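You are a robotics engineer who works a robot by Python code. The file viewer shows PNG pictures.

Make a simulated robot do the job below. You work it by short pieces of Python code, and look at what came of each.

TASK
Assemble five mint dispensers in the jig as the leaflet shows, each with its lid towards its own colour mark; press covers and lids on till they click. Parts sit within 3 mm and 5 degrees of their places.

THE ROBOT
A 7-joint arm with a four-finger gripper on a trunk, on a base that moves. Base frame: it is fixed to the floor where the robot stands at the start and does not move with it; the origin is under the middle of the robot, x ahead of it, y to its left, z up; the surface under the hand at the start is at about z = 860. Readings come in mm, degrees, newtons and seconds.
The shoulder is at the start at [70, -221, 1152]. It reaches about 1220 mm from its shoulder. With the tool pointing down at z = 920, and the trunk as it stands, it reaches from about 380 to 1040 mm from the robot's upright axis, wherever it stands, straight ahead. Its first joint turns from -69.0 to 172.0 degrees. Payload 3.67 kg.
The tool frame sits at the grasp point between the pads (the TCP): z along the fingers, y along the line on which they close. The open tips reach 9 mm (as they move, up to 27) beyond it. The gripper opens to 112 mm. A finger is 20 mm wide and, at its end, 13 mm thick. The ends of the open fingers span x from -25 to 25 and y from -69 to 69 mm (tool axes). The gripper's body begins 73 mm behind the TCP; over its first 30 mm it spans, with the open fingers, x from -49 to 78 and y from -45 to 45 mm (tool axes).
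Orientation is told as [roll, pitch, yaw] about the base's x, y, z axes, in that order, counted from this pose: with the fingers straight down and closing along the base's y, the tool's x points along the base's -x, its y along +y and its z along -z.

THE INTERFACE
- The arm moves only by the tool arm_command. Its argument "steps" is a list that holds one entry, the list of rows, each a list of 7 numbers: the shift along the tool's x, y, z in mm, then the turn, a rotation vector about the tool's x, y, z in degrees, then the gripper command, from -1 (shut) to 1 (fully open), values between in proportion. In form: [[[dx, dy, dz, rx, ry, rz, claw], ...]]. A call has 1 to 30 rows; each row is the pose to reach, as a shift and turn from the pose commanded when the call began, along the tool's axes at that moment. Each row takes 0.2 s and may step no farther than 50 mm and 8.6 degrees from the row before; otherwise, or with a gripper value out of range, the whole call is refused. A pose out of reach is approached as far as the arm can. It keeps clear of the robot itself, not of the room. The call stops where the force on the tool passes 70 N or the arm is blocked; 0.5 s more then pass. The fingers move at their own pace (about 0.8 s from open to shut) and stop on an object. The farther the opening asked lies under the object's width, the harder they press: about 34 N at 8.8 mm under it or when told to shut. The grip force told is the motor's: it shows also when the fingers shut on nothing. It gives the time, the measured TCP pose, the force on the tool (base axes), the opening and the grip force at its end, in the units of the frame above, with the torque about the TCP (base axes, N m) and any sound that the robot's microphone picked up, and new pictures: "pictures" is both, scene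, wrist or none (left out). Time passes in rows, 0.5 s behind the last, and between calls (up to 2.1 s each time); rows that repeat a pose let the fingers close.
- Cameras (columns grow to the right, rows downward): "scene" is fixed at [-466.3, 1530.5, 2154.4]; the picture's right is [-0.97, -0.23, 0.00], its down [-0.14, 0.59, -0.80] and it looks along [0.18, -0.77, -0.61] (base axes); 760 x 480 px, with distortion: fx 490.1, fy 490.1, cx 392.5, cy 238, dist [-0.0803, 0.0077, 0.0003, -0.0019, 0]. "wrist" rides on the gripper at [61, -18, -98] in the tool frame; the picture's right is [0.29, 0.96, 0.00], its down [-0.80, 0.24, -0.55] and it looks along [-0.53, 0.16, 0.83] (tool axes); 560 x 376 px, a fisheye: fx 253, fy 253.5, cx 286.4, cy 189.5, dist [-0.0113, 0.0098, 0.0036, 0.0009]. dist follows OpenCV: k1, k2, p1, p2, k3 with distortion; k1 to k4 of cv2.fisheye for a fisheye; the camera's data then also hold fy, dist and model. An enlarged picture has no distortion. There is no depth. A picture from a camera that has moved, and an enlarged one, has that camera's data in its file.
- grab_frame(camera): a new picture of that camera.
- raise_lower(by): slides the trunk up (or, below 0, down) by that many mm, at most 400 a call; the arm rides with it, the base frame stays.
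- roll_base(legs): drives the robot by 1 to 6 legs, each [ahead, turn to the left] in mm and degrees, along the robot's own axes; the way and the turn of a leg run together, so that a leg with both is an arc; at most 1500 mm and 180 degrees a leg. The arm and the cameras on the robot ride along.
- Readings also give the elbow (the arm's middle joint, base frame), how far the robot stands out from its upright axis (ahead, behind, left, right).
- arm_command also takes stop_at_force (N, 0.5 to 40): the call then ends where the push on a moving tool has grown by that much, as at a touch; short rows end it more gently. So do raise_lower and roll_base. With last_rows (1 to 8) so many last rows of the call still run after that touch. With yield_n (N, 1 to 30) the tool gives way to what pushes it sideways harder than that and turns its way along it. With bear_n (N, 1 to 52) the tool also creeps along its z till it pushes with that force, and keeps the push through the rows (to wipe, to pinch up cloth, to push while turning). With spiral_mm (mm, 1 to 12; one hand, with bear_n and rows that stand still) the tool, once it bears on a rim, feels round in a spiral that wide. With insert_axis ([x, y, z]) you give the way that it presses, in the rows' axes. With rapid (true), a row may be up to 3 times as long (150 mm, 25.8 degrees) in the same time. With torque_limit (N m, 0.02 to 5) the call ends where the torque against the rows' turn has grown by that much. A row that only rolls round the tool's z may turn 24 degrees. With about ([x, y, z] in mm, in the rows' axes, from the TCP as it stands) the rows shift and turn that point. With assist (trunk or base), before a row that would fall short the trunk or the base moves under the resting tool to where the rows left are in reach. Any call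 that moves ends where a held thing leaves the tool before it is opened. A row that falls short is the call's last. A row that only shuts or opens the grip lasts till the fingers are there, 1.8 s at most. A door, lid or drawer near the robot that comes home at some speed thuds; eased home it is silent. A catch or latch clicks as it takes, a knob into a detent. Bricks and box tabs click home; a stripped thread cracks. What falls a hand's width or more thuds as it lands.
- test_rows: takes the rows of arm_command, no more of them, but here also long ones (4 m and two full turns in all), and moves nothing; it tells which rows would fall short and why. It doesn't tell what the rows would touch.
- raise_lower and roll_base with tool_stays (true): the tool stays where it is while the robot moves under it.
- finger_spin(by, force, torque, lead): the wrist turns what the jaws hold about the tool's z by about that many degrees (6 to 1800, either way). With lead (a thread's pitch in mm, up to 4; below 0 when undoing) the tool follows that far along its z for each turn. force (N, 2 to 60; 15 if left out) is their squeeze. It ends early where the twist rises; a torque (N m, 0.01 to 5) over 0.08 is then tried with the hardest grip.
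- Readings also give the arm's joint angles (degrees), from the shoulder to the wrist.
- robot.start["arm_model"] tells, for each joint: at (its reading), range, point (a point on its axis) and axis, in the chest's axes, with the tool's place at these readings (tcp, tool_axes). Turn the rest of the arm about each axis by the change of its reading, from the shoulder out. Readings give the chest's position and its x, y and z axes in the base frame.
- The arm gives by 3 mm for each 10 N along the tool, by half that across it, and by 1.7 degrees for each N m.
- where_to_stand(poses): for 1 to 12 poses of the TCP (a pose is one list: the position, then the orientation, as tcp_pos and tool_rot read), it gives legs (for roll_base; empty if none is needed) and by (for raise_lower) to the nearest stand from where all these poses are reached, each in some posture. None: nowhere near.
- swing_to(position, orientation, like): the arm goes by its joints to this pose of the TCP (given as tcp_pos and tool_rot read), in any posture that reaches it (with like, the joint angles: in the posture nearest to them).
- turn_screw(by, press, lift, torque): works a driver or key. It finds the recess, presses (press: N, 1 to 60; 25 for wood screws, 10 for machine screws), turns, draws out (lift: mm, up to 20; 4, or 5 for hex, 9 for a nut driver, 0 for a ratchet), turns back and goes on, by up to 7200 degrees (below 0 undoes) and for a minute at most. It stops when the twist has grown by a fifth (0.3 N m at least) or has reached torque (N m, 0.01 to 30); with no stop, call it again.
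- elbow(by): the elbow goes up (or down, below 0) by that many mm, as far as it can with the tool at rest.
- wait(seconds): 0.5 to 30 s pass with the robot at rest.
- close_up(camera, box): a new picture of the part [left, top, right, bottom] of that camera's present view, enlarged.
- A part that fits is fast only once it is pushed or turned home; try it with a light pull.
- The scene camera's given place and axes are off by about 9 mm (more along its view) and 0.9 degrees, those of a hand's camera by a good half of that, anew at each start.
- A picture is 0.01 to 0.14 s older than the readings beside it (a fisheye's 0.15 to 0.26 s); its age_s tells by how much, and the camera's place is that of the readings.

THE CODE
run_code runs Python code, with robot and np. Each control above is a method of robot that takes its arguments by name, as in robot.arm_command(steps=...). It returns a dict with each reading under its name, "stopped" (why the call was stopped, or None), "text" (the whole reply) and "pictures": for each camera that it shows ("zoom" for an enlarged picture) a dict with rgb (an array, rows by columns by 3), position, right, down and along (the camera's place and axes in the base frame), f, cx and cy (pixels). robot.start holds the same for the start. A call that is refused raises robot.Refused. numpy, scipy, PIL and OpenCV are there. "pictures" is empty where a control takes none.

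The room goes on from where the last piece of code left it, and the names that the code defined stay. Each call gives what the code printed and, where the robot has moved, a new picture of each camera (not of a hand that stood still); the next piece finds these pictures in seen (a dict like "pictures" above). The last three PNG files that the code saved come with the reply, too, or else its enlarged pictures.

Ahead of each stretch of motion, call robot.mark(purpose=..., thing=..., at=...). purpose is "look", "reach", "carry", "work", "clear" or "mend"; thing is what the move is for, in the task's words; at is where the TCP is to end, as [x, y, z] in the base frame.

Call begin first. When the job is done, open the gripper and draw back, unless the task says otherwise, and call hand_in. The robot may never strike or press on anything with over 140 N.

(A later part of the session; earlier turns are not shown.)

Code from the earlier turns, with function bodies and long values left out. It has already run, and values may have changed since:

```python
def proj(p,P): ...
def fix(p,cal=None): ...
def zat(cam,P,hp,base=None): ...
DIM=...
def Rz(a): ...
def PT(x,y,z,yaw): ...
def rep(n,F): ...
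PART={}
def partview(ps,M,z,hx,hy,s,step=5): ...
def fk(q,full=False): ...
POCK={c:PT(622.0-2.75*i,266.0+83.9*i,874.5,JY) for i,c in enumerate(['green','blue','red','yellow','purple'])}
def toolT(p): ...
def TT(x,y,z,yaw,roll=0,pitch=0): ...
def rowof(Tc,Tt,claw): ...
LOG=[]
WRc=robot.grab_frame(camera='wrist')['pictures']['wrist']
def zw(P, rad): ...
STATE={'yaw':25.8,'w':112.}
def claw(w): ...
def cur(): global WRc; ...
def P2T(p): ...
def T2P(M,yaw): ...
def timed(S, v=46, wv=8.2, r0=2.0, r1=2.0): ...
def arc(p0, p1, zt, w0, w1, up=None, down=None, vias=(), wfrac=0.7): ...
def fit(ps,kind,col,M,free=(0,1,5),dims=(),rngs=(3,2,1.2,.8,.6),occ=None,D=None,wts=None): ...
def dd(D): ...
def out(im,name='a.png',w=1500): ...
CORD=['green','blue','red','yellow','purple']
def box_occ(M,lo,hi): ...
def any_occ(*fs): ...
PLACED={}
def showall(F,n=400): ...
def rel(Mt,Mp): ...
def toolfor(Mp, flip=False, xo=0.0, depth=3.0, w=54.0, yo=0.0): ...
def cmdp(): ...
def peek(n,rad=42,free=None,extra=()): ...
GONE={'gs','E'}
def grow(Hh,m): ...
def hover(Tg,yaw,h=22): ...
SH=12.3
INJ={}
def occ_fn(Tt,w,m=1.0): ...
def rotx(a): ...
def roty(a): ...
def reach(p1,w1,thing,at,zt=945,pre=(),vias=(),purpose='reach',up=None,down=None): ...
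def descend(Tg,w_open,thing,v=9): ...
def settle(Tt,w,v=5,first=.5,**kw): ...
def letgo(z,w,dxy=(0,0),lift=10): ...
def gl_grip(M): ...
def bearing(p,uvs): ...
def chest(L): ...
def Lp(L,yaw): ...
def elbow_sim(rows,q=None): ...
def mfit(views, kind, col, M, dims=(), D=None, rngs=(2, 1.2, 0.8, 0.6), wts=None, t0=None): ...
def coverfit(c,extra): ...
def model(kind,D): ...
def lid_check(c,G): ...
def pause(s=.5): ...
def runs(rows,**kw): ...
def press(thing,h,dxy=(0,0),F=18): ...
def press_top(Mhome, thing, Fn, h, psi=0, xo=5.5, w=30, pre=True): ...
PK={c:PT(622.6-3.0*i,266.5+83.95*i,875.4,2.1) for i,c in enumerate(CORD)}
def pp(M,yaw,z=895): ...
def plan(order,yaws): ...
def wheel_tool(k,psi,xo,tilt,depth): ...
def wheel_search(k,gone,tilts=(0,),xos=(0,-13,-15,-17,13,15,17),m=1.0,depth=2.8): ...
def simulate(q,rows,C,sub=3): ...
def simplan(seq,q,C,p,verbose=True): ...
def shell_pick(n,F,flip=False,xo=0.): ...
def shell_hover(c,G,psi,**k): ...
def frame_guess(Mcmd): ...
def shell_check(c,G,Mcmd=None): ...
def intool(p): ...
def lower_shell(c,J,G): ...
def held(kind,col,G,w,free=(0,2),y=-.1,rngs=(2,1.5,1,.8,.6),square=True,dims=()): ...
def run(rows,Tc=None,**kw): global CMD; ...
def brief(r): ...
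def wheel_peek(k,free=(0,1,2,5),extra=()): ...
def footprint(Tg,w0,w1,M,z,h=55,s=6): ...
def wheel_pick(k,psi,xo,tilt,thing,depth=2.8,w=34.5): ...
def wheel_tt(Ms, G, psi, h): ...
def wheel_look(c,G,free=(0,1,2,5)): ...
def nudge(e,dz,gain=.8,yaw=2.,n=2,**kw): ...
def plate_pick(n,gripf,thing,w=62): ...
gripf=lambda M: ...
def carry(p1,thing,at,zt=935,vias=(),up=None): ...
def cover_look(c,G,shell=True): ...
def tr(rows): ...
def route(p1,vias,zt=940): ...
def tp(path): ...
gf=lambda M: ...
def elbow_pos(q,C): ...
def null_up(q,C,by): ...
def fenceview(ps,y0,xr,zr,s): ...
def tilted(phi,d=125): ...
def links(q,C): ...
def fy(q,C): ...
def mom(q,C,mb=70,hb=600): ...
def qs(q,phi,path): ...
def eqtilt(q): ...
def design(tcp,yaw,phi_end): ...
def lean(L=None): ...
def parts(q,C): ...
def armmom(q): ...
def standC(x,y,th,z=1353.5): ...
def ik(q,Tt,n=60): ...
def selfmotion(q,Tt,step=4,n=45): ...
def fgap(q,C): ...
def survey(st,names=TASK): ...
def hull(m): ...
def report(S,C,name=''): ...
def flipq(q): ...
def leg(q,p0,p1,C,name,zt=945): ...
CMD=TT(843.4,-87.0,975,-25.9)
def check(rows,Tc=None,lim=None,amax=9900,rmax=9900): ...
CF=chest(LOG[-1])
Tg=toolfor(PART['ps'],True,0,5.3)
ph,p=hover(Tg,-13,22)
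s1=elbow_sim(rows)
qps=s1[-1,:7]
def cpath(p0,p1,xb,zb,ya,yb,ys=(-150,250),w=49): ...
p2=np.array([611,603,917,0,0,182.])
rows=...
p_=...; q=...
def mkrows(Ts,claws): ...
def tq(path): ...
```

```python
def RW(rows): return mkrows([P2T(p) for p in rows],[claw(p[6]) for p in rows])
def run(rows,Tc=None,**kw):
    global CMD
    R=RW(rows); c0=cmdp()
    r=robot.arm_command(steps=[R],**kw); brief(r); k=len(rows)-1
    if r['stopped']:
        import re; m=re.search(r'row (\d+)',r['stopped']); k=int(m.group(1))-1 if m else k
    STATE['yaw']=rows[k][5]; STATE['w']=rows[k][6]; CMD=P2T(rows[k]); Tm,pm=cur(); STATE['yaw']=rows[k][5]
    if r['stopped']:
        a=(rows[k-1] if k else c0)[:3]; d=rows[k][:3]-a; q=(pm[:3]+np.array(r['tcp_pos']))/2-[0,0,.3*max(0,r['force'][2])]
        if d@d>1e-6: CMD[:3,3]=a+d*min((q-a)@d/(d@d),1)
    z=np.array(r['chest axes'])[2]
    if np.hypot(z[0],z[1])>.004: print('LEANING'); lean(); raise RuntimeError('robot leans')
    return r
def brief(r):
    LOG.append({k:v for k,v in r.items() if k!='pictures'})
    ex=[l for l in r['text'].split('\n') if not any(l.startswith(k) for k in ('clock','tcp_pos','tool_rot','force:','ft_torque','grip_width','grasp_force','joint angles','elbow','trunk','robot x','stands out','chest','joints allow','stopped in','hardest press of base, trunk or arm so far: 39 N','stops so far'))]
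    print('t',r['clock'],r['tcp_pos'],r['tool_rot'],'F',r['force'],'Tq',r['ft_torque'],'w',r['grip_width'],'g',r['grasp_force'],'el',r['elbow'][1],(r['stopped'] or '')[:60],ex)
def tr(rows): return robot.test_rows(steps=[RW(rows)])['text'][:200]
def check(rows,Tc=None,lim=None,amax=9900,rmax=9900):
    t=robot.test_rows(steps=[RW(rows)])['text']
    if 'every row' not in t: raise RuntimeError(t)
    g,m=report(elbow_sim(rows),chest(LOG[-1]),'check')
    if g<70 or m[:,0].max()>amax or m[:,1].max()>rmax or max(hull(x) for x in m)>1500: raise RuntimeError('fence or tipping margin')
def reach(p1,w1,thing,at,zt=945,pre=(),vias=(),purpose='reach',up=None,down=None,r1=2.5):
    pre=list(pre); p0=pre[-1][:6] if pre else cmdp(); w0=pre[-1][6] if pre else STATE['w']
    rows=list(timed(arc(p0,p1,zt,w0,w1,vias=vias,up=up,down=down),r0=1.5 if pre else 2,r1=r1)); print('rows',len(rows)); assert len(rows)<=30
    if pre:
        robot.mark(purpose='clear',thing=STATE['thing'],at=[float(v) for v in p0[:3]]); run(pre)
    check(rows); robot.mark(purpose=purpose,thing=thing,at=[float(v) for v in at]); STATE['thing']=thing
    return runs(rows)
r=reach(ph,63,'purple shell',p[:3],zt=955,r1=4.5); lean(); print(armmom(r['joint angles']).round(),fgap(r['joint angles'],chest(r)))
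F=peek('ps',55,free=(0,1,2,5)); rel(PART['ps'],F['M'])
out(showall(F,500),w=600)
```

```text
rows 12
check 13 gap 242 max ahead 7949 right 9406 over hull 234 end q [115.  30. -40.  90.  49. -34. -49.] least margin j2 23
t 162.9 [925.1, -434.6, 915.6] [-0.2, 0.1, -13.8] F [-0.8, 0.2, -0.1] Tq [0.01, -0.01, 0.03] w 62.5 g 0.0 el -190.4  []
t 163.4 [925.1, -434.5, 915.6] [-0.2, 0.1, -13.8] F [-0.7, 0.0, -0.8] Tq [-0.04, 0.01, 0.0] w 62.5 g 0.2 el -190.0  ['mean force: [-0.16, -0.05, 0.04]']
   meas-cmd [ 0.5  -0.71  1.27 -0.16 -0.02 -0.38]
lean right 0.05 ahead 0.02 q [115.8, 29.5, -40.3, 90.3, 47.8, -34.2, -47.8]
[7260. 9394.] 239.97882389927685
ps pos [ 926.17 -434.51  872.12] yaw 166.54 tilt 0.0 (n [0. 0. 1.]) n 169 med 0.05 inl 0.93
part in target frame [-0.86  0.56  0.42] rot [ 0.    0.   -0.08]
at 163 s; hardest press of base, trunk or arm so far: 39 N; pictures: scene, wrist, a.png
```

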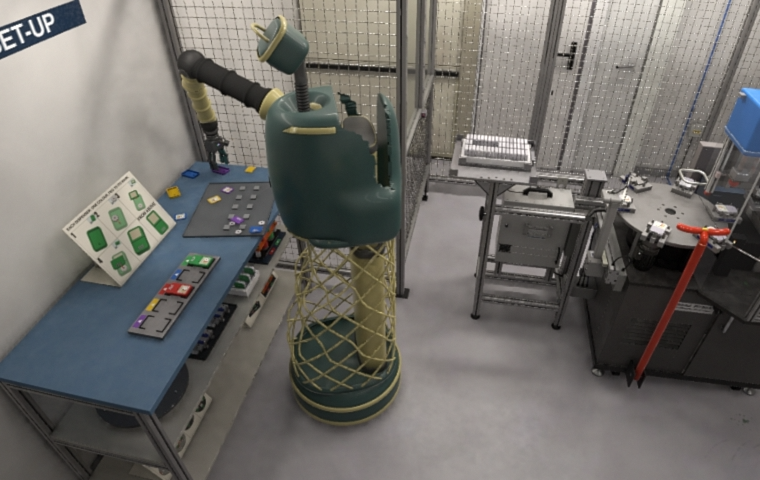

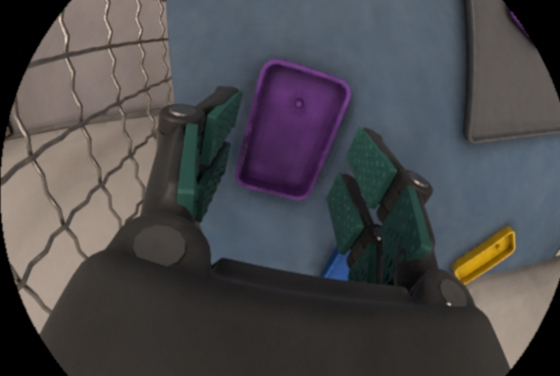

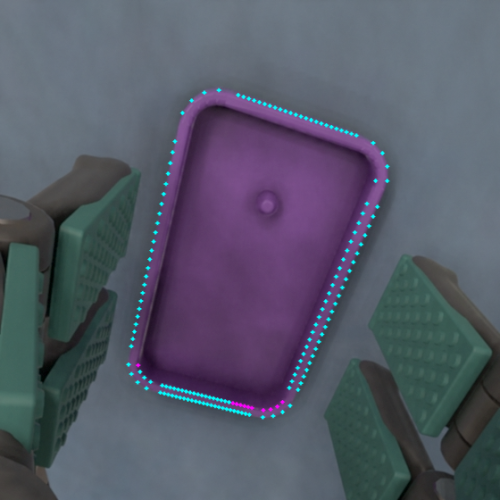

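```python
H=shell_pick('ps',F,flip=True); r=pause()
H=held('shell','purple',H['G'],54.5,free=(0,1,2,5)); Gs=H['G']
p1=T2P(PK['purple']@PT(0,0,SH+10,0)@np.linalg.inv(Gs),182); print(p1.round(1))
w=49; rows=list(timed(arc(cmdp(),p1,942,w,w),wv=8.45,v=48,r0=2.2,r1=2.2)); print(len(rows),tr(rows)); report(elbow_sim(rows),CF); print(np.array(rows)[:,[0,1,2,5]].round()[::2])
out(showall(H,220),w=1320)
```

```text
move [  0.2   -0.03 -22.85   0.     0.    -0.08] 6
t 165.3 [926.0, -434.4, 891.4] [-0.2, 0.2, -13.8] F [0.2, 0.0, 0.4] Tq [-0.02, -0.04, 0.0] w 54.0 g 16.9 el -194.1  ['mean force: [0.2, 0.25, 0.45]']
in hand: pos [ 0.75 -0.64 19.63] x-axis [ 1.      0.0008 -0.    ] normal [-0. -0. -1.] n 139 med 0.08 inl 0.84
t 165.8 [926.0, -434.4, 891.4] [-0.2, 0.2, -13.8] F [0.5, 0.0, 0.7] Tq [-0.03, -0.03, 0.0] w 54.0 g 17.2 el -194.1  ['mean force: [-0.1, 0.08, 2.06]']
   meas-cmd [-0.14 -0.83  0.33 -0.34  0.02 -0.37]
held: pos [ 0.75 -0.4  19.59] x-axis [ 1.     -0.0001 -0.    ] normal [-0.  0. -1.] n 232 med 0.06 inl 0.87 
[610.8 602.5 917.1   0.   -0.  182. ]
27 every row is in reach
      28 gap 237 max ahead 8363 right 9462 over hull 251 end q [112. -23.  35.  81. -41. -38. -90.] least margin j2 0
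[[ 926. -433.  902.  -13.]
 [ 910. -383.  942.   -4.]
 [ 884. -296.  942.   13.]
 [ 857. -209.  942.   29.]
 [ 831. -121.  942.   45.]
 [ 804.  -34.  942.   62.]
 [ 778.   53.  942.   78.]
 [ 751.  140.  942.   95.]
 [ 725.  227.  942.  111.]
 [ 698.  314.  942.  128.]
 [ 672.  401.  942.  144.]
 [ 645.  488.  942.  160.]
 [ 619.  575.  942.  177.]
 [ 611.  602.  917.  182.]]
at 166 s; hardest press of base, trunk or arm so far: 39 N; pictures: scene, wrist, a.png
```

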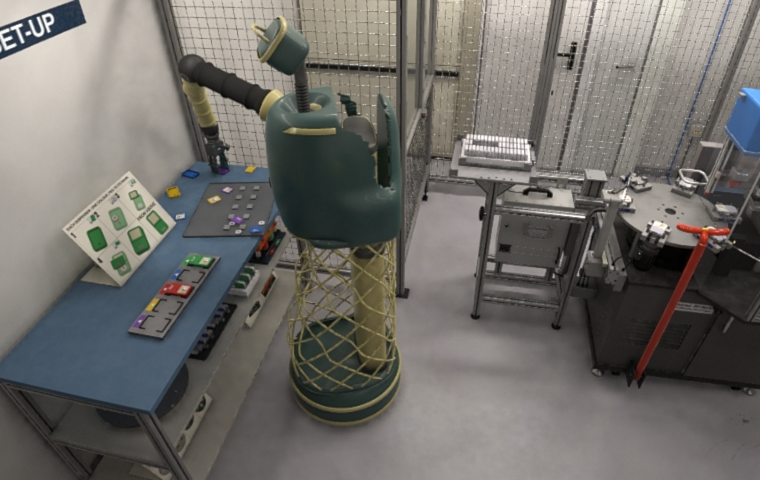

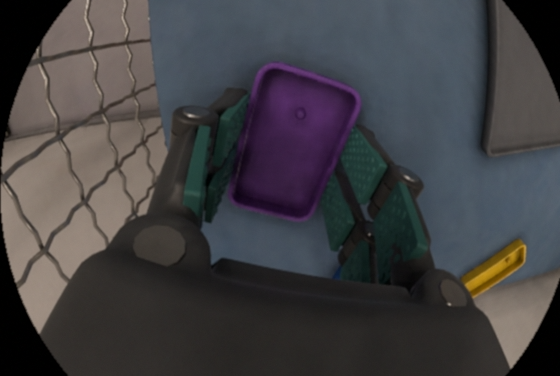

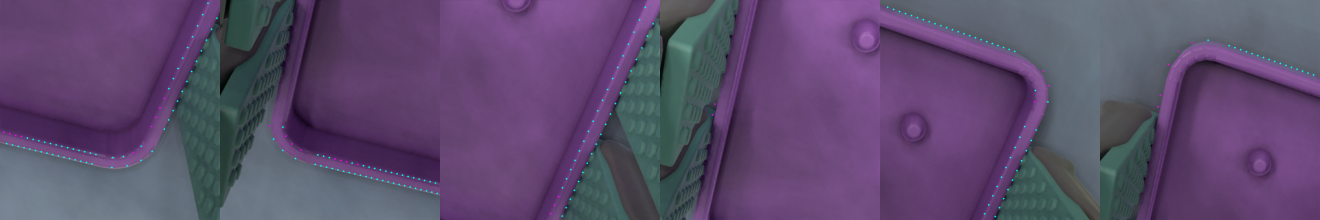

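```python
r=carry(p1,'purple shell',p1[:3]-[0,0,10],zt=942); lean()
H=held('shell','purple',Gs,54.5,free=(0,1,2,5)); Gs=H['G']
J,e=shell_check('purple',Gs)
ims=showall(H,400); out([ims[i] for i in(0,4,5)],w=1200)
```

```text
rows 27
check 28 gap 236 max ahead 8363 right 9462 over hull 251 end q [112. -23.  35.  81. -41. -38. -90.] least margin j2 0
t 174.2 [614.3, 602.0, 918.9] [0.1, -0.4, -177.9] F [0.0, 0.2, -0.3] Tq [-0.04, -0.01, 0.02] w 54.0 g 16.9 el 231.6  []
t 174.7 [614.3, 601.9, 918.8] [0.1, -0.4, -177.9] F [-0.2, -0.7, 0.6] Tq [-0.01, 0.01, 0.01] w 54.0 g 16.4 el 231.6  ['mean force: [-0.39, -0.07, -0.36]']
   meas-cmd [ 3.14 -1.34  1.73  0.07 -0.46 -0.02]
lean right -0.00 ahead 0.01 q [103.4, -13.6, 47.1, 80.8, -63.3, -49.0, -79.1]
held: pos [ 1.12 -0.63 18.99] x-axis [ 1.     -0.0014 -0.    ] normal [-0.  0. -1.] n 233 med 0.09 inl 0.77 
jig purple pos [615.49 602.04 875.64] yaw 1.62 tilt 0.0 (n [0. 0. 1.]) n 217 med 0.12 inl 0.85
part in target frame [-0.66 -0.27 11.88] rot [-0.08  0.46  0.46]
  pocket in cmd frame [612.35 603.39 873.91]
at 175 s; hardest press of base, trunk or arm so far: 39 N; pictures: scene, wrist, a.png
```

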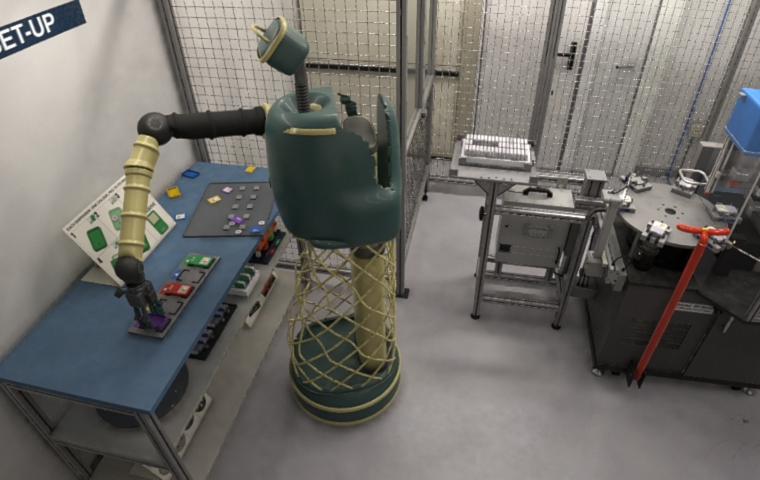

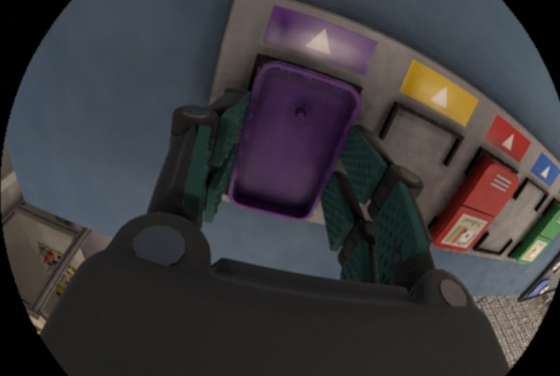

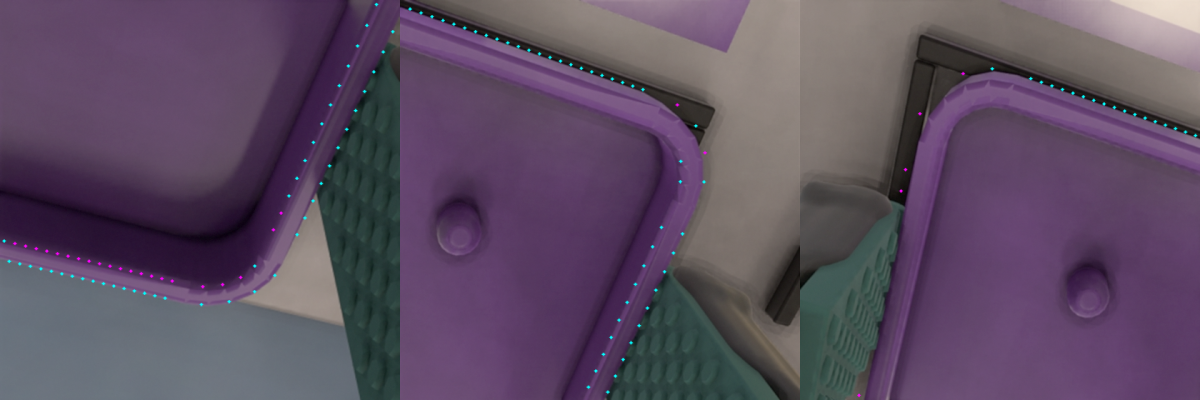

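```python
a=partview(H['ps'],Gs,0,50,34,9,5); out(np.rot90(a).copy(),w=1000)
```

```text
at 175 s; hardest press of base, trunk or arm so far: 39 N; pictures: a.png
```

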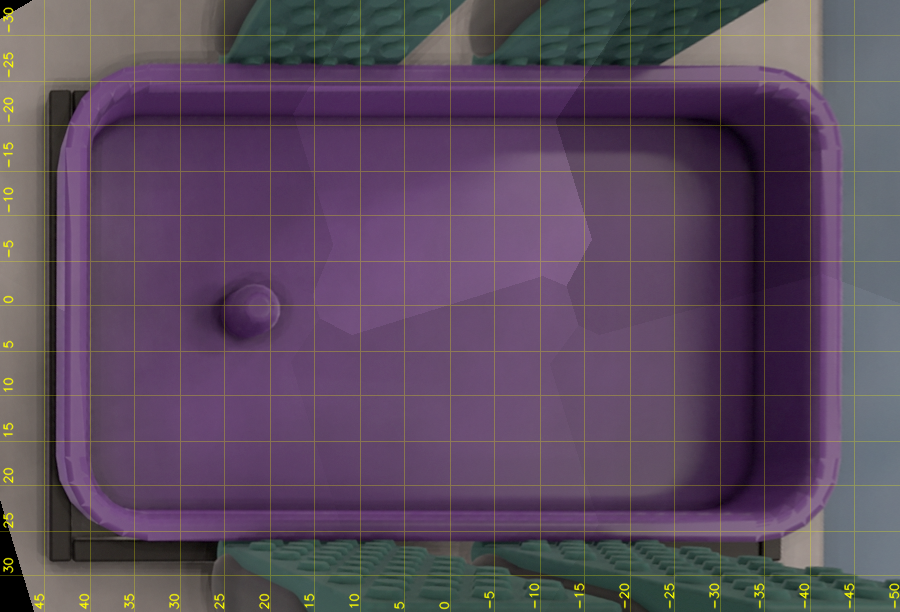

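```python
for z in(19.2,19.7,20.2):
    G=Gs.copy(); G[2,3]=z; G[0,3]=.7; G[1,3]=-.3; Hh_=held('shell','purple',G,54.5,free=(0,1,5),rngs=(1,.8,.6))
G=Gs.copy(); G[2,3]=19.7; G[0,3]=.7; G[1,3]=-.3; H=held('shell','purple',G,54.5,free=(0,1,5),rngs=(1,.8,.6)); Gs=H['G']
J,e=shell_check('purple',Gs)
out(showall(J,400),w=1600)
```

```text
held: pos [ 1.07 -0.52 19.2 ] x-axis [ 1.     -0.0038 -0.    ] normal [-0.  0. -1.] n 234 med 0.10 inl 0.80 
held: pos [ 0.99 -0.32 19.7 ] x-axis [ 1.     -0.0053 -0.    ] normal [-0.  0. -1.] n 237 med 0.12 inl 0.83 
held: pos [-0.1  -0.09 20.2 ] x-axis [ 1.     -0.0047 -0.    ] normal [-0.  0. -1.] n 232 med 0.11 inl 0.94 
held: pos [ 0.98 -0.32 19.7 ] x-axis [ 1.    -0.006 -0.   ] normal [-0.  0. -1.] n 236 med 0.13 inl 0.80 
jig purple pos [613.08 601.43 875.55] yaw 2.29 tilt 0.0 (n [0. 0. 1.]) n 234 med 0.05 inl 0.88
part in target frame [ 1.64 -0.05 11.26] rot [-0.07  0.46  0.05]
  pocket in cmd frame [609.94 602.77 873.82]
at 175 s; hardest press of base, trunk or arm so far: 39 N; pictures: a.png
```

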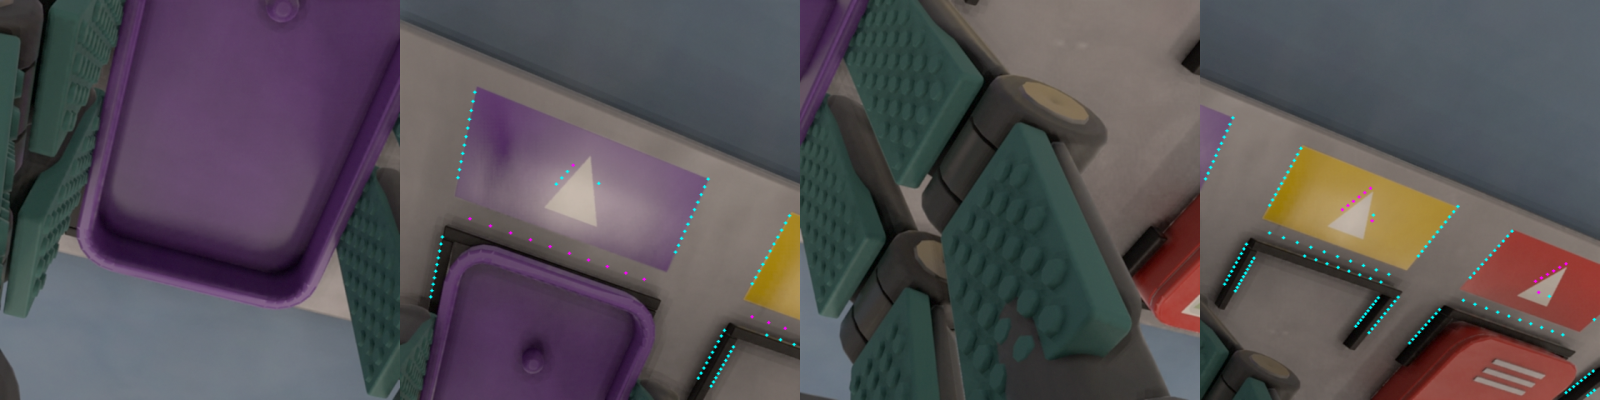

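```python
def best(ps,kind,col,M,starts,**k):
    Fs=[fit(ps,kind,col,M@PT(*s_,0),**k) for s_ in starts]; sc=[F['n']*F['inl'] for F in Fs]
    print('   scores',np.round(sc).astype(int).tolist()); return Fs[int(np.argmax(sc))]
def held(kind,col,G,w,free=(0,2),y=-.1,rngs=(2,1.5,1,.8,.6),square=True,dims=()):
    G=G.copy()
    if 1 not in free or kind=='shell': G[1,3]=y
    if square:
        x=G[:3,0].copy(); x[1]=0; x/=np.linalg.norm(x); yy=np.array([0,np.sign(G[1,1]),0]); G[:3,:3]=np.c_[x,yy,np.cross(x,yy)]
    M=toolT(WRc)@G
    cs,rad=([(x,yy) for x in(-28,0,28) for yy in(-14,14)],21) if kind=='shell' else ([(x,yy) for x in(-11,11) for yy in(-14,14)],19) if kind in('lid','cover') else ([(0,0)],20)
    ps=[intool(zw((M@[x,yy,0,1])[:3],rad)) for x,yy in cs]
    if kind=='shell': F=best(ps,kind,col,G,[(x,0,z) for z in(0,-.7,.7) for x in(0,-1,1)],free=free,occ=occ_fn(np.eye(4),w,.5),rngs=(1,.8,.6),dims=dims)
    else: F=fit(ps,kind,col,G,free=free,occ=occ_fn(np.eye(4),w,.5),rngs=rngs,dims=dims)
    F['G']=G=F['M']
    print('held: pos',G[:3,3].round(2),'x-axis',G[:3,0].round(4),'normal',G[:3,2].round(4),'n',F['n'],'med %.2f inl %.2f'%(F['med'],F['inl']),dd(F['D']) if dims else ''); return F
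def jigfit(c,w,extra=(),free=(0,1,2,5),dims=()):
    Tc=toolT(WRc); i0=CORD.index(c); M=POCK[c]; b=fix(WRc); ps=[]
    for q in [(-35,0,0),(60,0,0),(-30,84,0),(50,84,0),(-30,-84,0),(50,-84,0)]:
        if not 0<=i0+q[1]//84<=4: continue
        P=M[:3,:3]@q+M[:3,3]; u,v=proj(b,P)
        if 20<u<540 and 10<v<270: ps.append(fix(zw(P,42)))
    occ=any_occ(occ_fn(Tc,w,1.5),*extra,*[box_occ(S,(-45.5,-28.5,-12),(45.5,28.5,4)) for S in PLACED.values()])
    F=best(ps,'jig',c,M,[(0,0,0),(2.5,0,0),(-2.5,0,0),(5,0,0),(0,2.5,0),(0,-2.5,0)],free=free,dims=dims,occ=occ,D=dict(DIM['jig'],i0=i0),rngs=(2,1.2,.8,.6)); rep('jig '+c,F); return F
H=held('shell','purple',Gs,54.5,free=(0,1,2,5)); Gs=H['G']
J,e=shell_check('purple',Gs)
ims=showall(J,400); ih=showall(H,400); out([ims[1],ims[3],ih[4],ih[0]],w=1600)
```

```text
scores [186, 197, 196, 186, 195, 174, 187, 197, 186]
held: pos [-0.13 -0.03 20.47] x-axis [ 1.    -0.003 -0.   ] normal [-0.  0. -1.] n 230 med 0.09 inl 0.86 
   scores [206, 200, 317, 148, 175, 76]
jig purple pos [610.19 601.46 875.53] yaw 2.12 tilt 0.0 (n [0. 0. 1.]) n 341 med 0.07 inl 0.93
part in target frame [ 3.4  -0.47 10.51] rot [-0.07  0.46  0.06]
  pocket in cmd frame [607.05 602.8  873.8 ]
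at 175 s; hardest press of base, trunk or arm so far: 39 N; pictures: a.png
```

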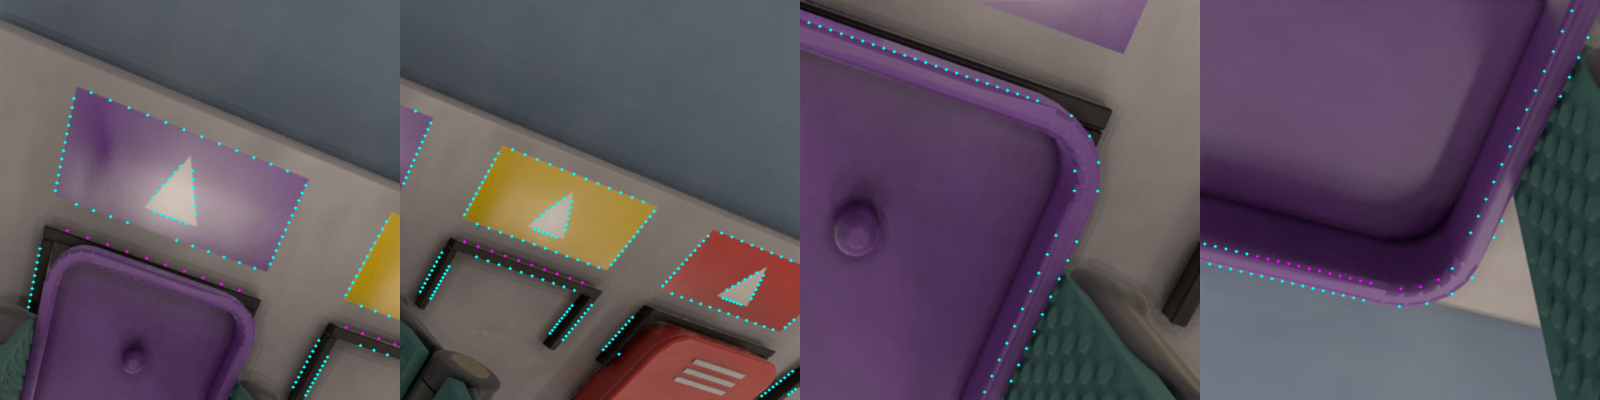

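```python
Gs[:3,3]=[-.1,-.08,20.25]
pc0=cmdp(); pc0[:2]+=[3.3,-.5]; pc0[5]-=.17; CMD=P2T(pc0); STATE['yaw']=pc0[5]
PK['purple'][:3,3]=[610.6,602.4,874.8]
robot.mark(purpose='carry',thing='purple shell',at=[610.7,602.4,907.5])
e[2]=10.75; p0=cmdp(); p=p0.copy(); p[:3]+=Rz(2)@[-e[0],-e[1],0]; p[3:5]+=[0,.3]
r=runs([np.r_[p0[:2]*(1-f)+p[:2]*f,p0[2]-4.3*g_,p[3:],49] for f,g_ in[(.6,.25),(1,.7),(1,1)]])
J,e=shell_check('purple',Gs)
out([zw((toolT(WRc)@Gs@[40,y,-8,1])[:3],18)['rgb'] for y in(18,-18)],w=1000)
```

```text
t 175.6 [611.0, 602.5, 913.2] [0.0, 0.2, -178.1] F [-0.3, 0.8, 0.1] Tq [-0.03, -0.03, 0.02] w 54.0 g 16.9 el 236.3  []
t 176.1 [610.9, 602.5, 913.2] [0.0, 0.2, -178.1] F [1.0, -0.2, 0.5] Tq [-0.02, -0.01, 0.0] w 54.0 g 17.3 el 236.3  ['mean force: [-0.17, -0.03, -0.35]']
   meas-cmd [-1.65 -0.19  1.27 -0.03 -0.27  0.05]
   scores [307, 307, 193, 202, 307, 307]
jig purple pos [609.8  601.97 875.73] yaw 2.05 tilt 0.0 (n [0. 0. 1.]) n 331 med 0.06 inl 0.93
part in target frame [-0.88  0.28  5.78] rot [ 0.03 -0.03  0.02]
  pocket in cmd frame [611.44 602.16 874.46]
at 176 s; hardest press of base, trunk or arm so far: 39 N; pictures: scene, wrist, a.png
```

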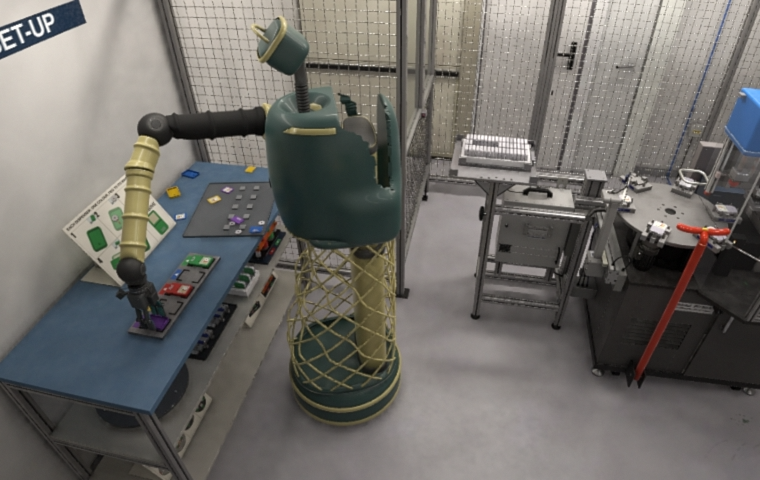

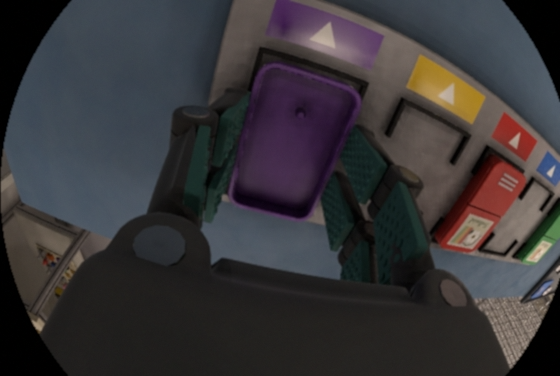

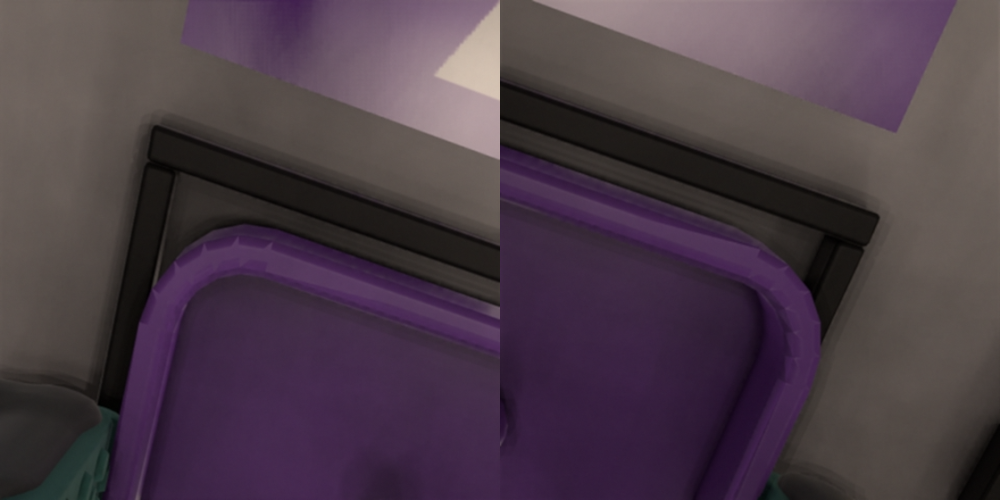

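```python
def drop_in(c,G,e,gain=.9):
    p0=cmdp(); p=p0.copy(); p[:3]+=Rz(2)@[-gain*e[0],-gain*e[1],0]; z0=p0[2]-e[2]
    hs=[e[2]-.1,max(5.2,e[2]-1.),3.4,1.2,-1.0]
    r=runs([np.r_[p[:2],z0+x,p[3:],49] for x in hs],stop_at_force=6); J,e=shell_check(c,G); return r,J,e
r,J,e=drop_in('purple',Gs,e)
out([zw((toolT(WRc)@Gs@[40,y,-8,1])[:3],18)['rgb'] for y in(18,-18)],w=800)
```

```text
t 178.0 [611.1, 602.7, 908.9] [0.0, 0.2, -178.1] F [0.2, -0.9, 1.6] Tq [-0.01, 0.0, 0.07] w 54.0 g 17.0 el 236.7 stopped in row 5: the force on the tool changed by as much a []
t 178.5 [611.1, 602.7, 908.9] [0.0, 0.2, -178.1] F [-0.5, -0.6, 0.2] Tq [0.05, -0.02, -0.01] w 54.0 g 16.6 el 236.7  ['mean force: [0.1, -0.4, 1.47]']
   meas-cmd [-0.65 -0.35 -0.28 -0.02 -0.28  0.12]
   scores [305, 305, 176, 208, 305, 305]
jig purple pos [610.82 601.3  874.15] yaw 2.08 tilt 0.0 (n [0. 0. 1.]) n 326 med 0.07 inl 0.94
part in target frame [-0.1   0.54  0.68] rot [ 0.02 -0.02  0.07]
  pocket in cmd frame [611.47 601.65 874.43]
at 178 s; hardest press of base, trunk or arm so far: 39 N; pictures: scene, wrist, a.png
```

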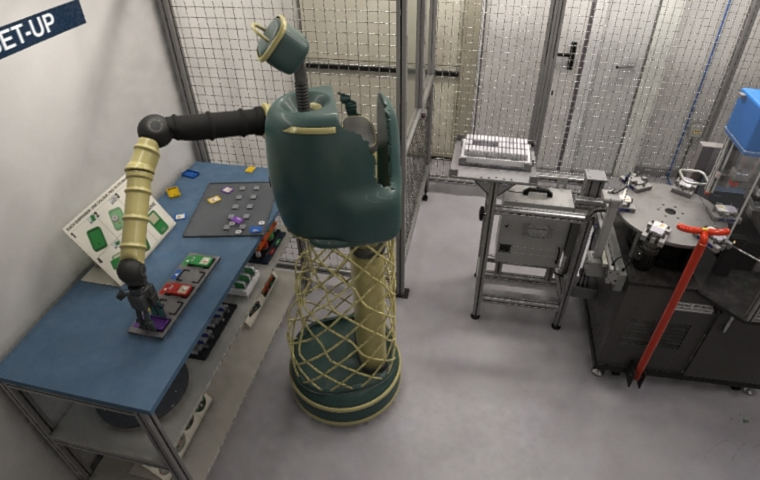

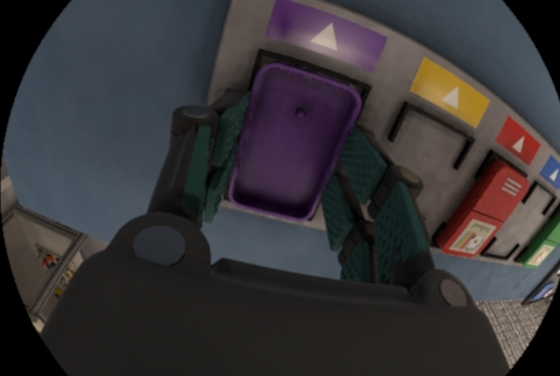

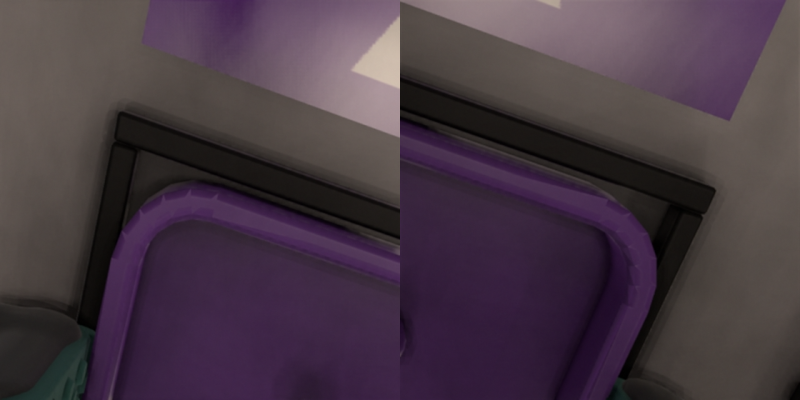

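```python
INJ['purple']=PT(-.1,.5,SH,.07); PK['purple'][:3,3]=[611.3,602.0,874.6]
print(GONE)
for m in(1.0,2.0):
    rs=wheel_search('A',[],tilts=(0,-6,-10),xos=(0,15,17,19),m=m); print(m,rs)
for psi,xo,t in[(98,18,-10)]:
    Tg=wheel_tool('A',psi,xo,t,2.8); ph,p=hover(Tg,psi,20); print(ph.round(1),p.round(1))
    rows=list(timed(arc(cmdp(),ph,945,63,35)))+[np.r_[p,35]]; print(len(rows),tr(rows)); report(elbow_sim(rows),CF)
psn=fix(zat('scene',np.array([570,0,866.]),22))
out(partview([psn],PT(570,0,869,0),0,100,110,4,20),w=880)
```

```text
{'gl', 'D', 'E', 'gs', 'rs', 'rl', 'ps', 'gc', 'rc'}
1.0 [(78, 15, -10, 0.6, -20), (81, 15, -10, 0.6, -17), (84, 15, -10, 0.6, -14), (84, 17, -10, 1.0, -14), (87, 15, -10, 0.6, -11), (87, 17, -10, 1.0, -11), (87, 19, -10, 1.3, -11), (90, 15, -10, 0.6, -8), (90, 17, -10, 1.0, -8), (90, 19, -10, 1.3, -8), (93, 15, -10, 0.6, -5), (93, 17, -10, 1.0, -5), (93, 19, -10, 1.3, -5), (96, 15, -10, 0.6, -2), (96, 17, -10, 1.0, -2), (96, 19, -10, 1.3, -2), (99, 15, -10, 0.8, 1), (99, 17, -10, 1.0, 1), (99, 19, -10, 1.3, 1), (102, 15, -10, 0.9, 4), (102, 17, -10, 1.0, 4), (102, 19, -10, 1.3, 4), (105, 15, -10, 1.1, 7), (105, 17, -10, 1.2, 7), (105, 19, -10, 1.3, 7), (108, 15, -10, 0.9, 10), (108, 17, -10, 1.0, 10), (108, 19, -10, 1.3, 10), (111, 15, -10, 0.6, 13), (111, 17, -10, 1.0, 13), (111, 19, -10, 1.3, 13), (114, 15, -10, 0.6, 16), (114, 17, -10, 1.0, 16), (114, 19, -10, 1.3, 16), (117, 17, -10, 1.0, 19), (117, 19, -10, 1.3, 19), (120, 17, -10, 1.0, 22), (120, 19, -10, 1.3, 22), (123, 19, -10, 1.3, -20)]
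2.0 [(81, 15, -10, 0.6, -17), (84, 15, -10, 0.6, -14), (84, 17, -10, 1.0, -14), (87, 15, -10, 0.6, -11), (87, 17, -10, 1.0, -11), (90, 15, -10, 0.6, -8), (90, 17, -10, 1.0, -8), (90, 19, -10, 1.3, -8), (93, 15, -10, 0.6, -5), (93, 17, -10, 1.0, -5), (93, 19, -10, 1.3, -5), (96, 15, -10, 0.6, -2), (96, 17, -10, 1.0, -2), (96, 19, -10, 1.3, -2), (99, 15, -10, 0.6, 1), (99, 17, -10, 1.0, 1), (99, 19, -10, 1.3, 1), (102, 15, -10, 0.9, 4), (102, 17, -10, 1.0, 4), (102, 19, -10, 1.3, 4), (105, 15, -10, 0.9, 7), (105, 17, -10, 1.0, 7), (105, 19, -10, 1.3, 7), (108, 15, -10, 0.8, 10), (108, 17, -10, 1.0, 10), (108, 19, -10, 1.3, 10), (111, 15, -10, 0.6, 13), (111, 17, -10, 1.0, 13), (111, 19, -10, 1.3, 13), (114, 15, -10, 0.6, 16), (114, 17, -10, 1.0, 16), (114, 19, -10, 1.3, 16), (117, 17, -10, 1.0, 19), (117, 19, -10, 1.3, 19), (120, 19, -10, 0.6, 22)]
[575.   45.  915.8  -0.  -10.   98. ] [574.5  48.5 896.1  -0.  -10.   98. ]
17 every row is in reach
      18 gap 648 max ahead 8724 right 2593 over hull -3080 end q [116. -19. -12. 141. -46.  41. -22.] least margin j2 0
at 178 s; hardest press of base, trunk or arm so far: 39 N; pictures: scene, wrist, a.png
```

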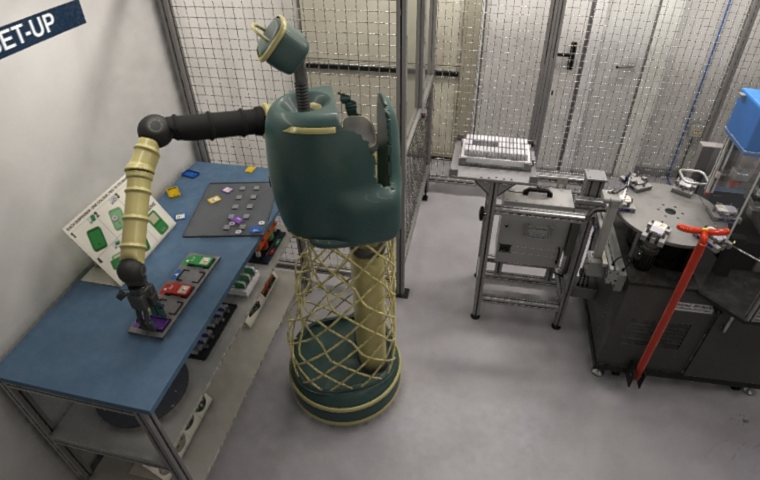

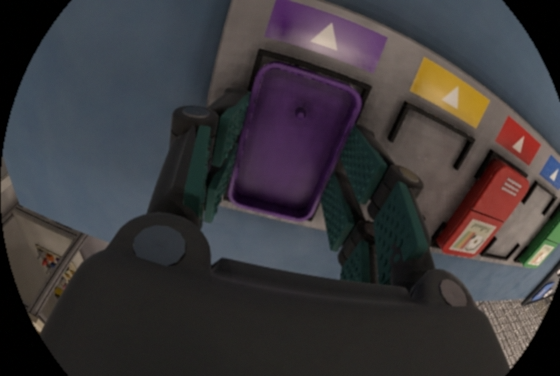

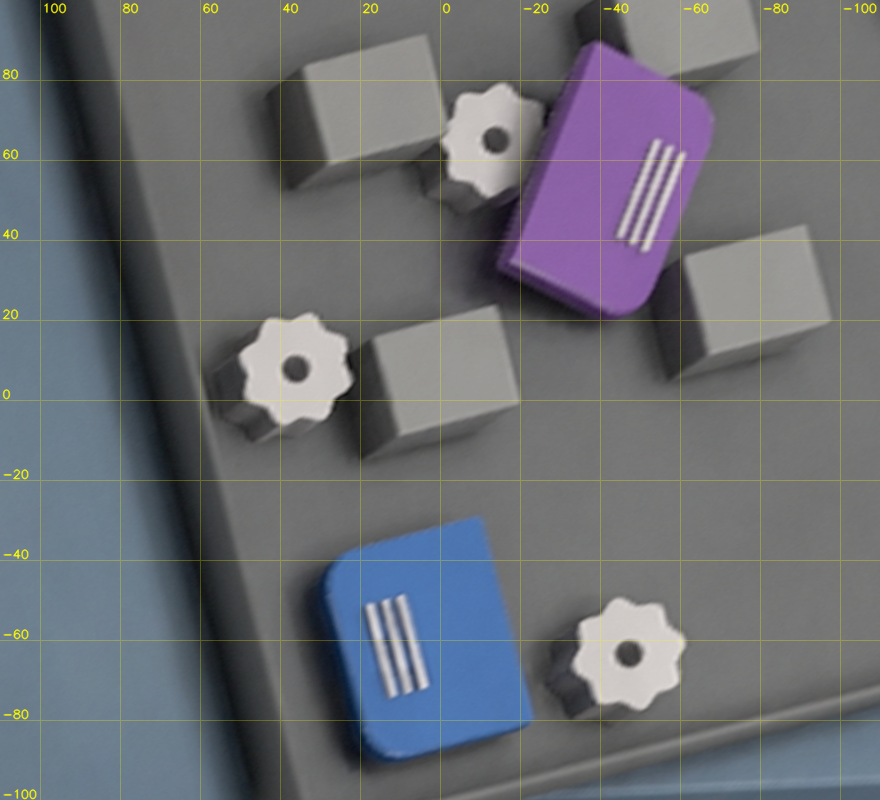

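```python
Tg=toolfor(PART['bs'],True,-15,5.3); ph,p=hover(Tg,-11,22); print(PART['bs'][:3,3].round(1),ph.round(1))
pre=letgo(cmdp()[2],62,lift=10); p0=pre[-1][:6]
for xb,ys in[((720,860),(250,-100)),((680,760),(250,-150)),((640,700),(250,-200))]:
  for ya,yb in[(.33,.7),(.2,.55),(.45,.85)]:
    vias=[np.r_[xb[i],ys[i],950,0,0,p0[5]+(ph[5]-p0[5])*f,63] for i,f in enumerate((ya,yb))]
    rows=list(timed(arc(p0,ph,945,63,63,vias=vias),wv=8.45,v=48,r0=1.5,r1=4)); print(xb,ya,yb,end=' '); report(elbow_sim(pre+rows+[np.r_[p,63]]),CF)
Tt=np.linalg.inv(CF)@P2T(ph); S=selfmotion(ik([105,23,-38,73,48,-44,-36],Tt),Tt,step=6,n=14)
for q in S[::2]: print(q.round(),armmom(q).round(),round(hull(armmom(q))),round(fgap(q,CF)),elbow_pos(q,CF).round())
```

```text
[1063.9 -364.4  871.7] [1049.2 -361.4  914.1    0.     0.   -11.5]
(720, 860) 0.33 0.7       31 gap 153 max ahead 8724 right 10302 over hull 756 end q [116.  50.  -3.  73. -28. -38.  11.] least margin j2 9
(720, 860) 0.2 0.55       34 gap 152 max ahead 8724 right 10304 over hull 755 end q [116.  50.  -3.  73. -28. -38.  11.] least margin j2 9
(720, 860) 0.45 0.85       34 gap 153 max ahead 8724 right 10298 over hull 759 end q [116.  50.  -3.  73. -28. -38.  10.] least margin j2 9
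(680, 760) 0.33 0.7       32 gap 146 max ahead 8724 right 10355 over hull 725 end q [117.  51.  -1.  73. -31. -39.  12.] least margin j2 9
(680, 760) 0.2 0.55       34 gap 138 max ahead 8724 right 10389 over hull 703 end q [117.  52.  -0.  73. -33. -39.  14.] least margin j2 9
(680, 760) 0.45 0.85       35 gap 149 max ahead 8724 right 10334 over hull 738 end q [117.  51.  -2.  73. -30. -39.  12.] least margin j2 9
(640, 700) 0.33 0.7       33 gap 126 max ahead 8724 right 10446 over hull 668 end q [117.  53.   2.  73. -37. -40.  15.] least margin j4 8
(640, 700) 0.2 0.55       35 gap 112 max ahead 8724 right 10480 over hull 646 end q [116.  54.   3.  73. -39. -41.  17.] least margin j4 8
(640, 700) 0.45 0.85       35 gap 140 max ahead 8724 right 10387 over hull 705 end q [117.  52.  -0.  73. -33. -39.  14.] least margin j4 8
[ 77.   6. -80.  74. 100. -79. -47.] [8858. 7764.] 983 421 [ 771.   18. 1236.]
[ 82.   7. -74.  74.  93. -73. -47.] [8908. 7840.] 1071 417 [ 780.   12. 1276.]
[ 87.   9. -67.  74.  86. -68. -47.] [8921. 7952.] 1141 408 [ 787.    1. 1315.]
[ 92.  11. -61.  74.  79. -62. -47.] [8899. 8096.] 1193 395 [ 792.  -17. 1352.]
[ 96.  14. -55.  74.  72. -57. -45.] [8843. 8267.] 1224 378 [ 794.  -38. 1385.]
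[100.  16. -49.  74.  64. -53. -43.] [8758. 8456.] 1235 359 [ 794.  -64. 1415.]
[103.  20. -44.  74.  56. -48. -40.] [8650. 8654.] 1229 339 [ 792.  -91. 1439.]
[106.  23. -39.  74.  48. -45. -36.] [8526. 8854.] 1207 317 [ 788. -119. 1459.]
[109.  26. -35.  74.  39. -42. -31.] [8393. 9050.] 1174 296 [ 783. -148. 1475.]
[111.  29. -30.  74.  30. -39. -26.] [8255. 9238.] 1131 276 [ 776. -175. 1486.]
[113.  32. -26.  74.  21. -38. -20.] [8114. 9417.] 1082 256 [ 770. -202. 1494.]
[115.  35. -23.  74.  12. -37. -15.] [7972. 9588.] 1027 236 [ 762. -228. 1498.]
[116.  38. -19.  74.   3. -36.  -9.] [7827. 9753.] 966 217 [ 754. -254. 1500.]
[118.  41. -15.  74.  -6. -36.  -3.] [7679. 9913.] 899 199 [ 746. -279. 1500.]
[119.  45. -11.  74. -16. -37.   3.] [ 7526. 10070.] 826 180 [ 736. -304. 1497.]
at 178 s; hardest press of base, trunk or arm so far: 39 N; pictures: none, as the robot has not moved
```

```python
def handpts(Tt):
    P=np.array([[x,y,z] for x in(-50,90) for y in(-75,75) for z in(-75,-150)]+[[x,y,27] for x in(-45,45) for y in(-50,50)]); return P@Tt[:3,:3].T+Tt[:3,3]
def room(Tt):
    X=handpts(Tt); lx=889-.04*(X[:,1]-34)+.56*(X[:,2]-860); dl=np.where(X[:,2]<1140,np.hypot(np.maximum(0,(lx-X[:,0])*.87),np.maximum(0,np.maximum(30-X[:,1],X[:,1]-460))),999)
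    return dl.min(),(1121-.036*X[:,1]-X[:,0]).min(),X[:,2].min()
def jpath(qa,qb,C,n=13):
    o=[]
    for u in np.linspace(0,1,n):
        q=qa+(qb-qa)*u; Tt=C@fk(q,True)[0]; o.append(np.r_[Tt[:3,3],np.degrees(np.arccos(-Tt[2,2])),room(Tt),armmom(q),fgap(q,C)])
    return np.array(o)
qa=ik(LOG[-1]['joint angles'],np.linalg.inv(CF)@TT(611,602,935,182)); qh=ik([108,25,-36,74,42,-43,-33],np.linalg.inv(CF)@P2T(ph)); print(qh.round(),armmom(qh))
for mid in[(760,-150,980,20),(720,-150,1000,20),(800,-220,1000,10),(700,-100,1020,30)]:
    pm_=np.array([*mid[:3],0,0,mid[3]],float); rows=list(timed(arc(pm_,ph,950,63,63),r0=2,r1=5)); qm=simulate(qh,[r_ for r_ in rows[::-1]]+[np.r_[pm_,0]],CF)[-1,:7]
    o=jpath(qa,qm,CF); print(mid,qm.round(),'rows',len(rows),'leaflet %.0f wall %.0f low %.0f tilt %.0f'%(o[:,4].min(),o[:,5].min(),o[1:,6].min(),o[:,3].max()),'mom',o[:,7].max().round(),o[:,8].max().round()); print(o[::2,:4].round().tolist())
```

```text
[108.  25. -36.  74.  42. -43. -33.] [8441.90503532 8980.33669   ]
code155:9: RuntimeWarning: invalid value encountered in arccos
  q=qa+(qb-qa)*u; Tt=C@fk(q,True)[0]; o.append(np.r_[Tt[:3,3],np.degrees(np.arccos(-Tt[2,2])),room(Tt),armmom(q),fgap(q,C)])
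(760, -150, 980, 20) [135.  18. -22. 128.  37.  -6. -62.] rows 12 leaflet 55 wall 216 low 872 tilt nan mom 8912.0 6649.0
[[611.0, 602.0, 935.0, nan], [668.0, 482.0, 914.0, 8.0], [720.0, 360.0, 912.0, 12.0], [763.0, 238.0, 923.0, 13.0], [791.0, 112.0, 941.0, 11.0], [795.0, -19.0, 961.0, 6.0], [760.0, -150.0, 980.0, nan]]
(720, -150, 1000, 20) [139.  19. -23. 133.  37.  -3. -63.] rows 13 leaflet 71 wall 227 low 879 tilt nan mom 8856.0 6605.0
[[611.0, 602.0, 935.0, nan], [666.0, 478.0, 918.0, 7.0], [716.0, 353.0, 921.0, 12.0], [754.0, 228.0, 936.0, 12.0], [775.0, 101.0, 958.0, 10.0], [768.0, -27.0, 981.0, 6.0], [720.0, -150.0, 1000.0, nan]]
(800, -220, 1000, 10) [136.  19. -31. 122.  39. -15. -58.] rows 11 leaflet 26 wall 172 low 872 tilt nan mom 9017.0 7199.0
[[611.0, 602.0, 935.0, nan], [687.0, 471.0, 913.0, 8.0], [753.0, 336.0, 913.0, 12.0], [804.0, 199.0, 929.0, 13.0], [834.0, 61.0, 952.0, 10.0], [837.0, -81.0, 978.0, 6.0], [800.0, -220.0, 1000.0, nan]]
(700, -100, 1020, 30) [141.  14. -19. 137.  35.  -2. -64.] rows 14 leaflet 95 wall 252 low 882 tilt nan mom 8770.0 5918.0
[[611.0, 602.0, 935.0, nan], [652.0, 485.0, 921.0, 8.0], [691.0, 367.0, 925.0, 12.0], [723.0, 250.0, 943.0, 13.0], [742.0, 134.0, 967.0, 10.0], [738.0, 15.0, 995.0, 6.0], [700.0, -100.0, 1020.0, nan]]
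at 178 s; hardest press of base, trunk or arm so far: 39 N; pictures: none, as the robot has not moved
```

```python
m2=np.array([880,-250,975,0,0,0.]); rows3=list(timed(arc(m2,ph,950,63,63),v=30,r0=2,r1=5)); qm2=simulate(qh,rows3[::-1]+[np.r_[m2,0]],CF)[-1,:7]; print(qm2.round(),len(rows3))
for m1 in[np.array([700,150,975,0,0,90.]),np.array([720,60,975,0,0,70.])]:
    rows1=list(timed(arc(p0,m1,965,64,63),wv=8.45,v=48,r0=1.5,r1=2)); s1=elbow_sim(pre+rows1); report(s1,CF); print(tr(pre+rows1))
    o=jpath(s1[-1,:7],qm2,CF); print('leaflet %.0f wall %.0f low %.0f tilt %.0f'%(o[:,4].min(),o[:,5].min(),o[1:,6].min(),np.nanmax(o[:,3])),'mom',o[:,7].max().round(),o[:,8].max().round()); print(o[::2,:4].round().tolist())
print('wall gap at grip',room(Tg))
```

```text
[128.  18. -32. 109.  42. -23. -49.] 12
      18 gap 571 max ahead 8724 right 3527 over hull -2512 end q [131.   2.   9. 127. -61. -10.  -1.] least margin j2 9
every row is in reach
leaflet 74 wall 197 low 930 tilt 8 mom 7758.0 7520.0
[[700.0, 150.0, 974.0, 0.0], [746.0, 84.0, 968.0, 4.0], [781.0, 16.0, 965.0, 7.0], [808.0, -50.0, 964.0, 8.0], [832.0, -115.0, 965.0, 7.0], [855.0, -181.0, 968.0, 5.0], [880.0, -250.0, 975.0, nan]]
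      20 gap 528 max ahead 8724 right 4422 over hull -2234 end q [132.   6.  -0. 129. -57.  -5.   5.] least margin j2 9
every row is in reach
leaflet 99 wall 197 low 930 tilt 8 mom 7549.0 7520.0
[[720.0, 60.0, 974.0, 0.0], [757.0, 3.0, 969.0, 4.0], [786.0, -53.0, 967.0, 7.0], [808.0, -105.0, 966.0, 8.0], [829.0, -154.0, 966.0, 7.0], [852.0, -201.0, 969.0, 5.0], [880.0, -250.0, 975.0, nan]]
wall gap at grip (np.float64(299.9040653650257), np.float64(18.504976162486173), np.float64(865.0920030886895))
at 178 s; hardest press of base, trunk or arm so far: 39 N; pictures: scene, wrist
```

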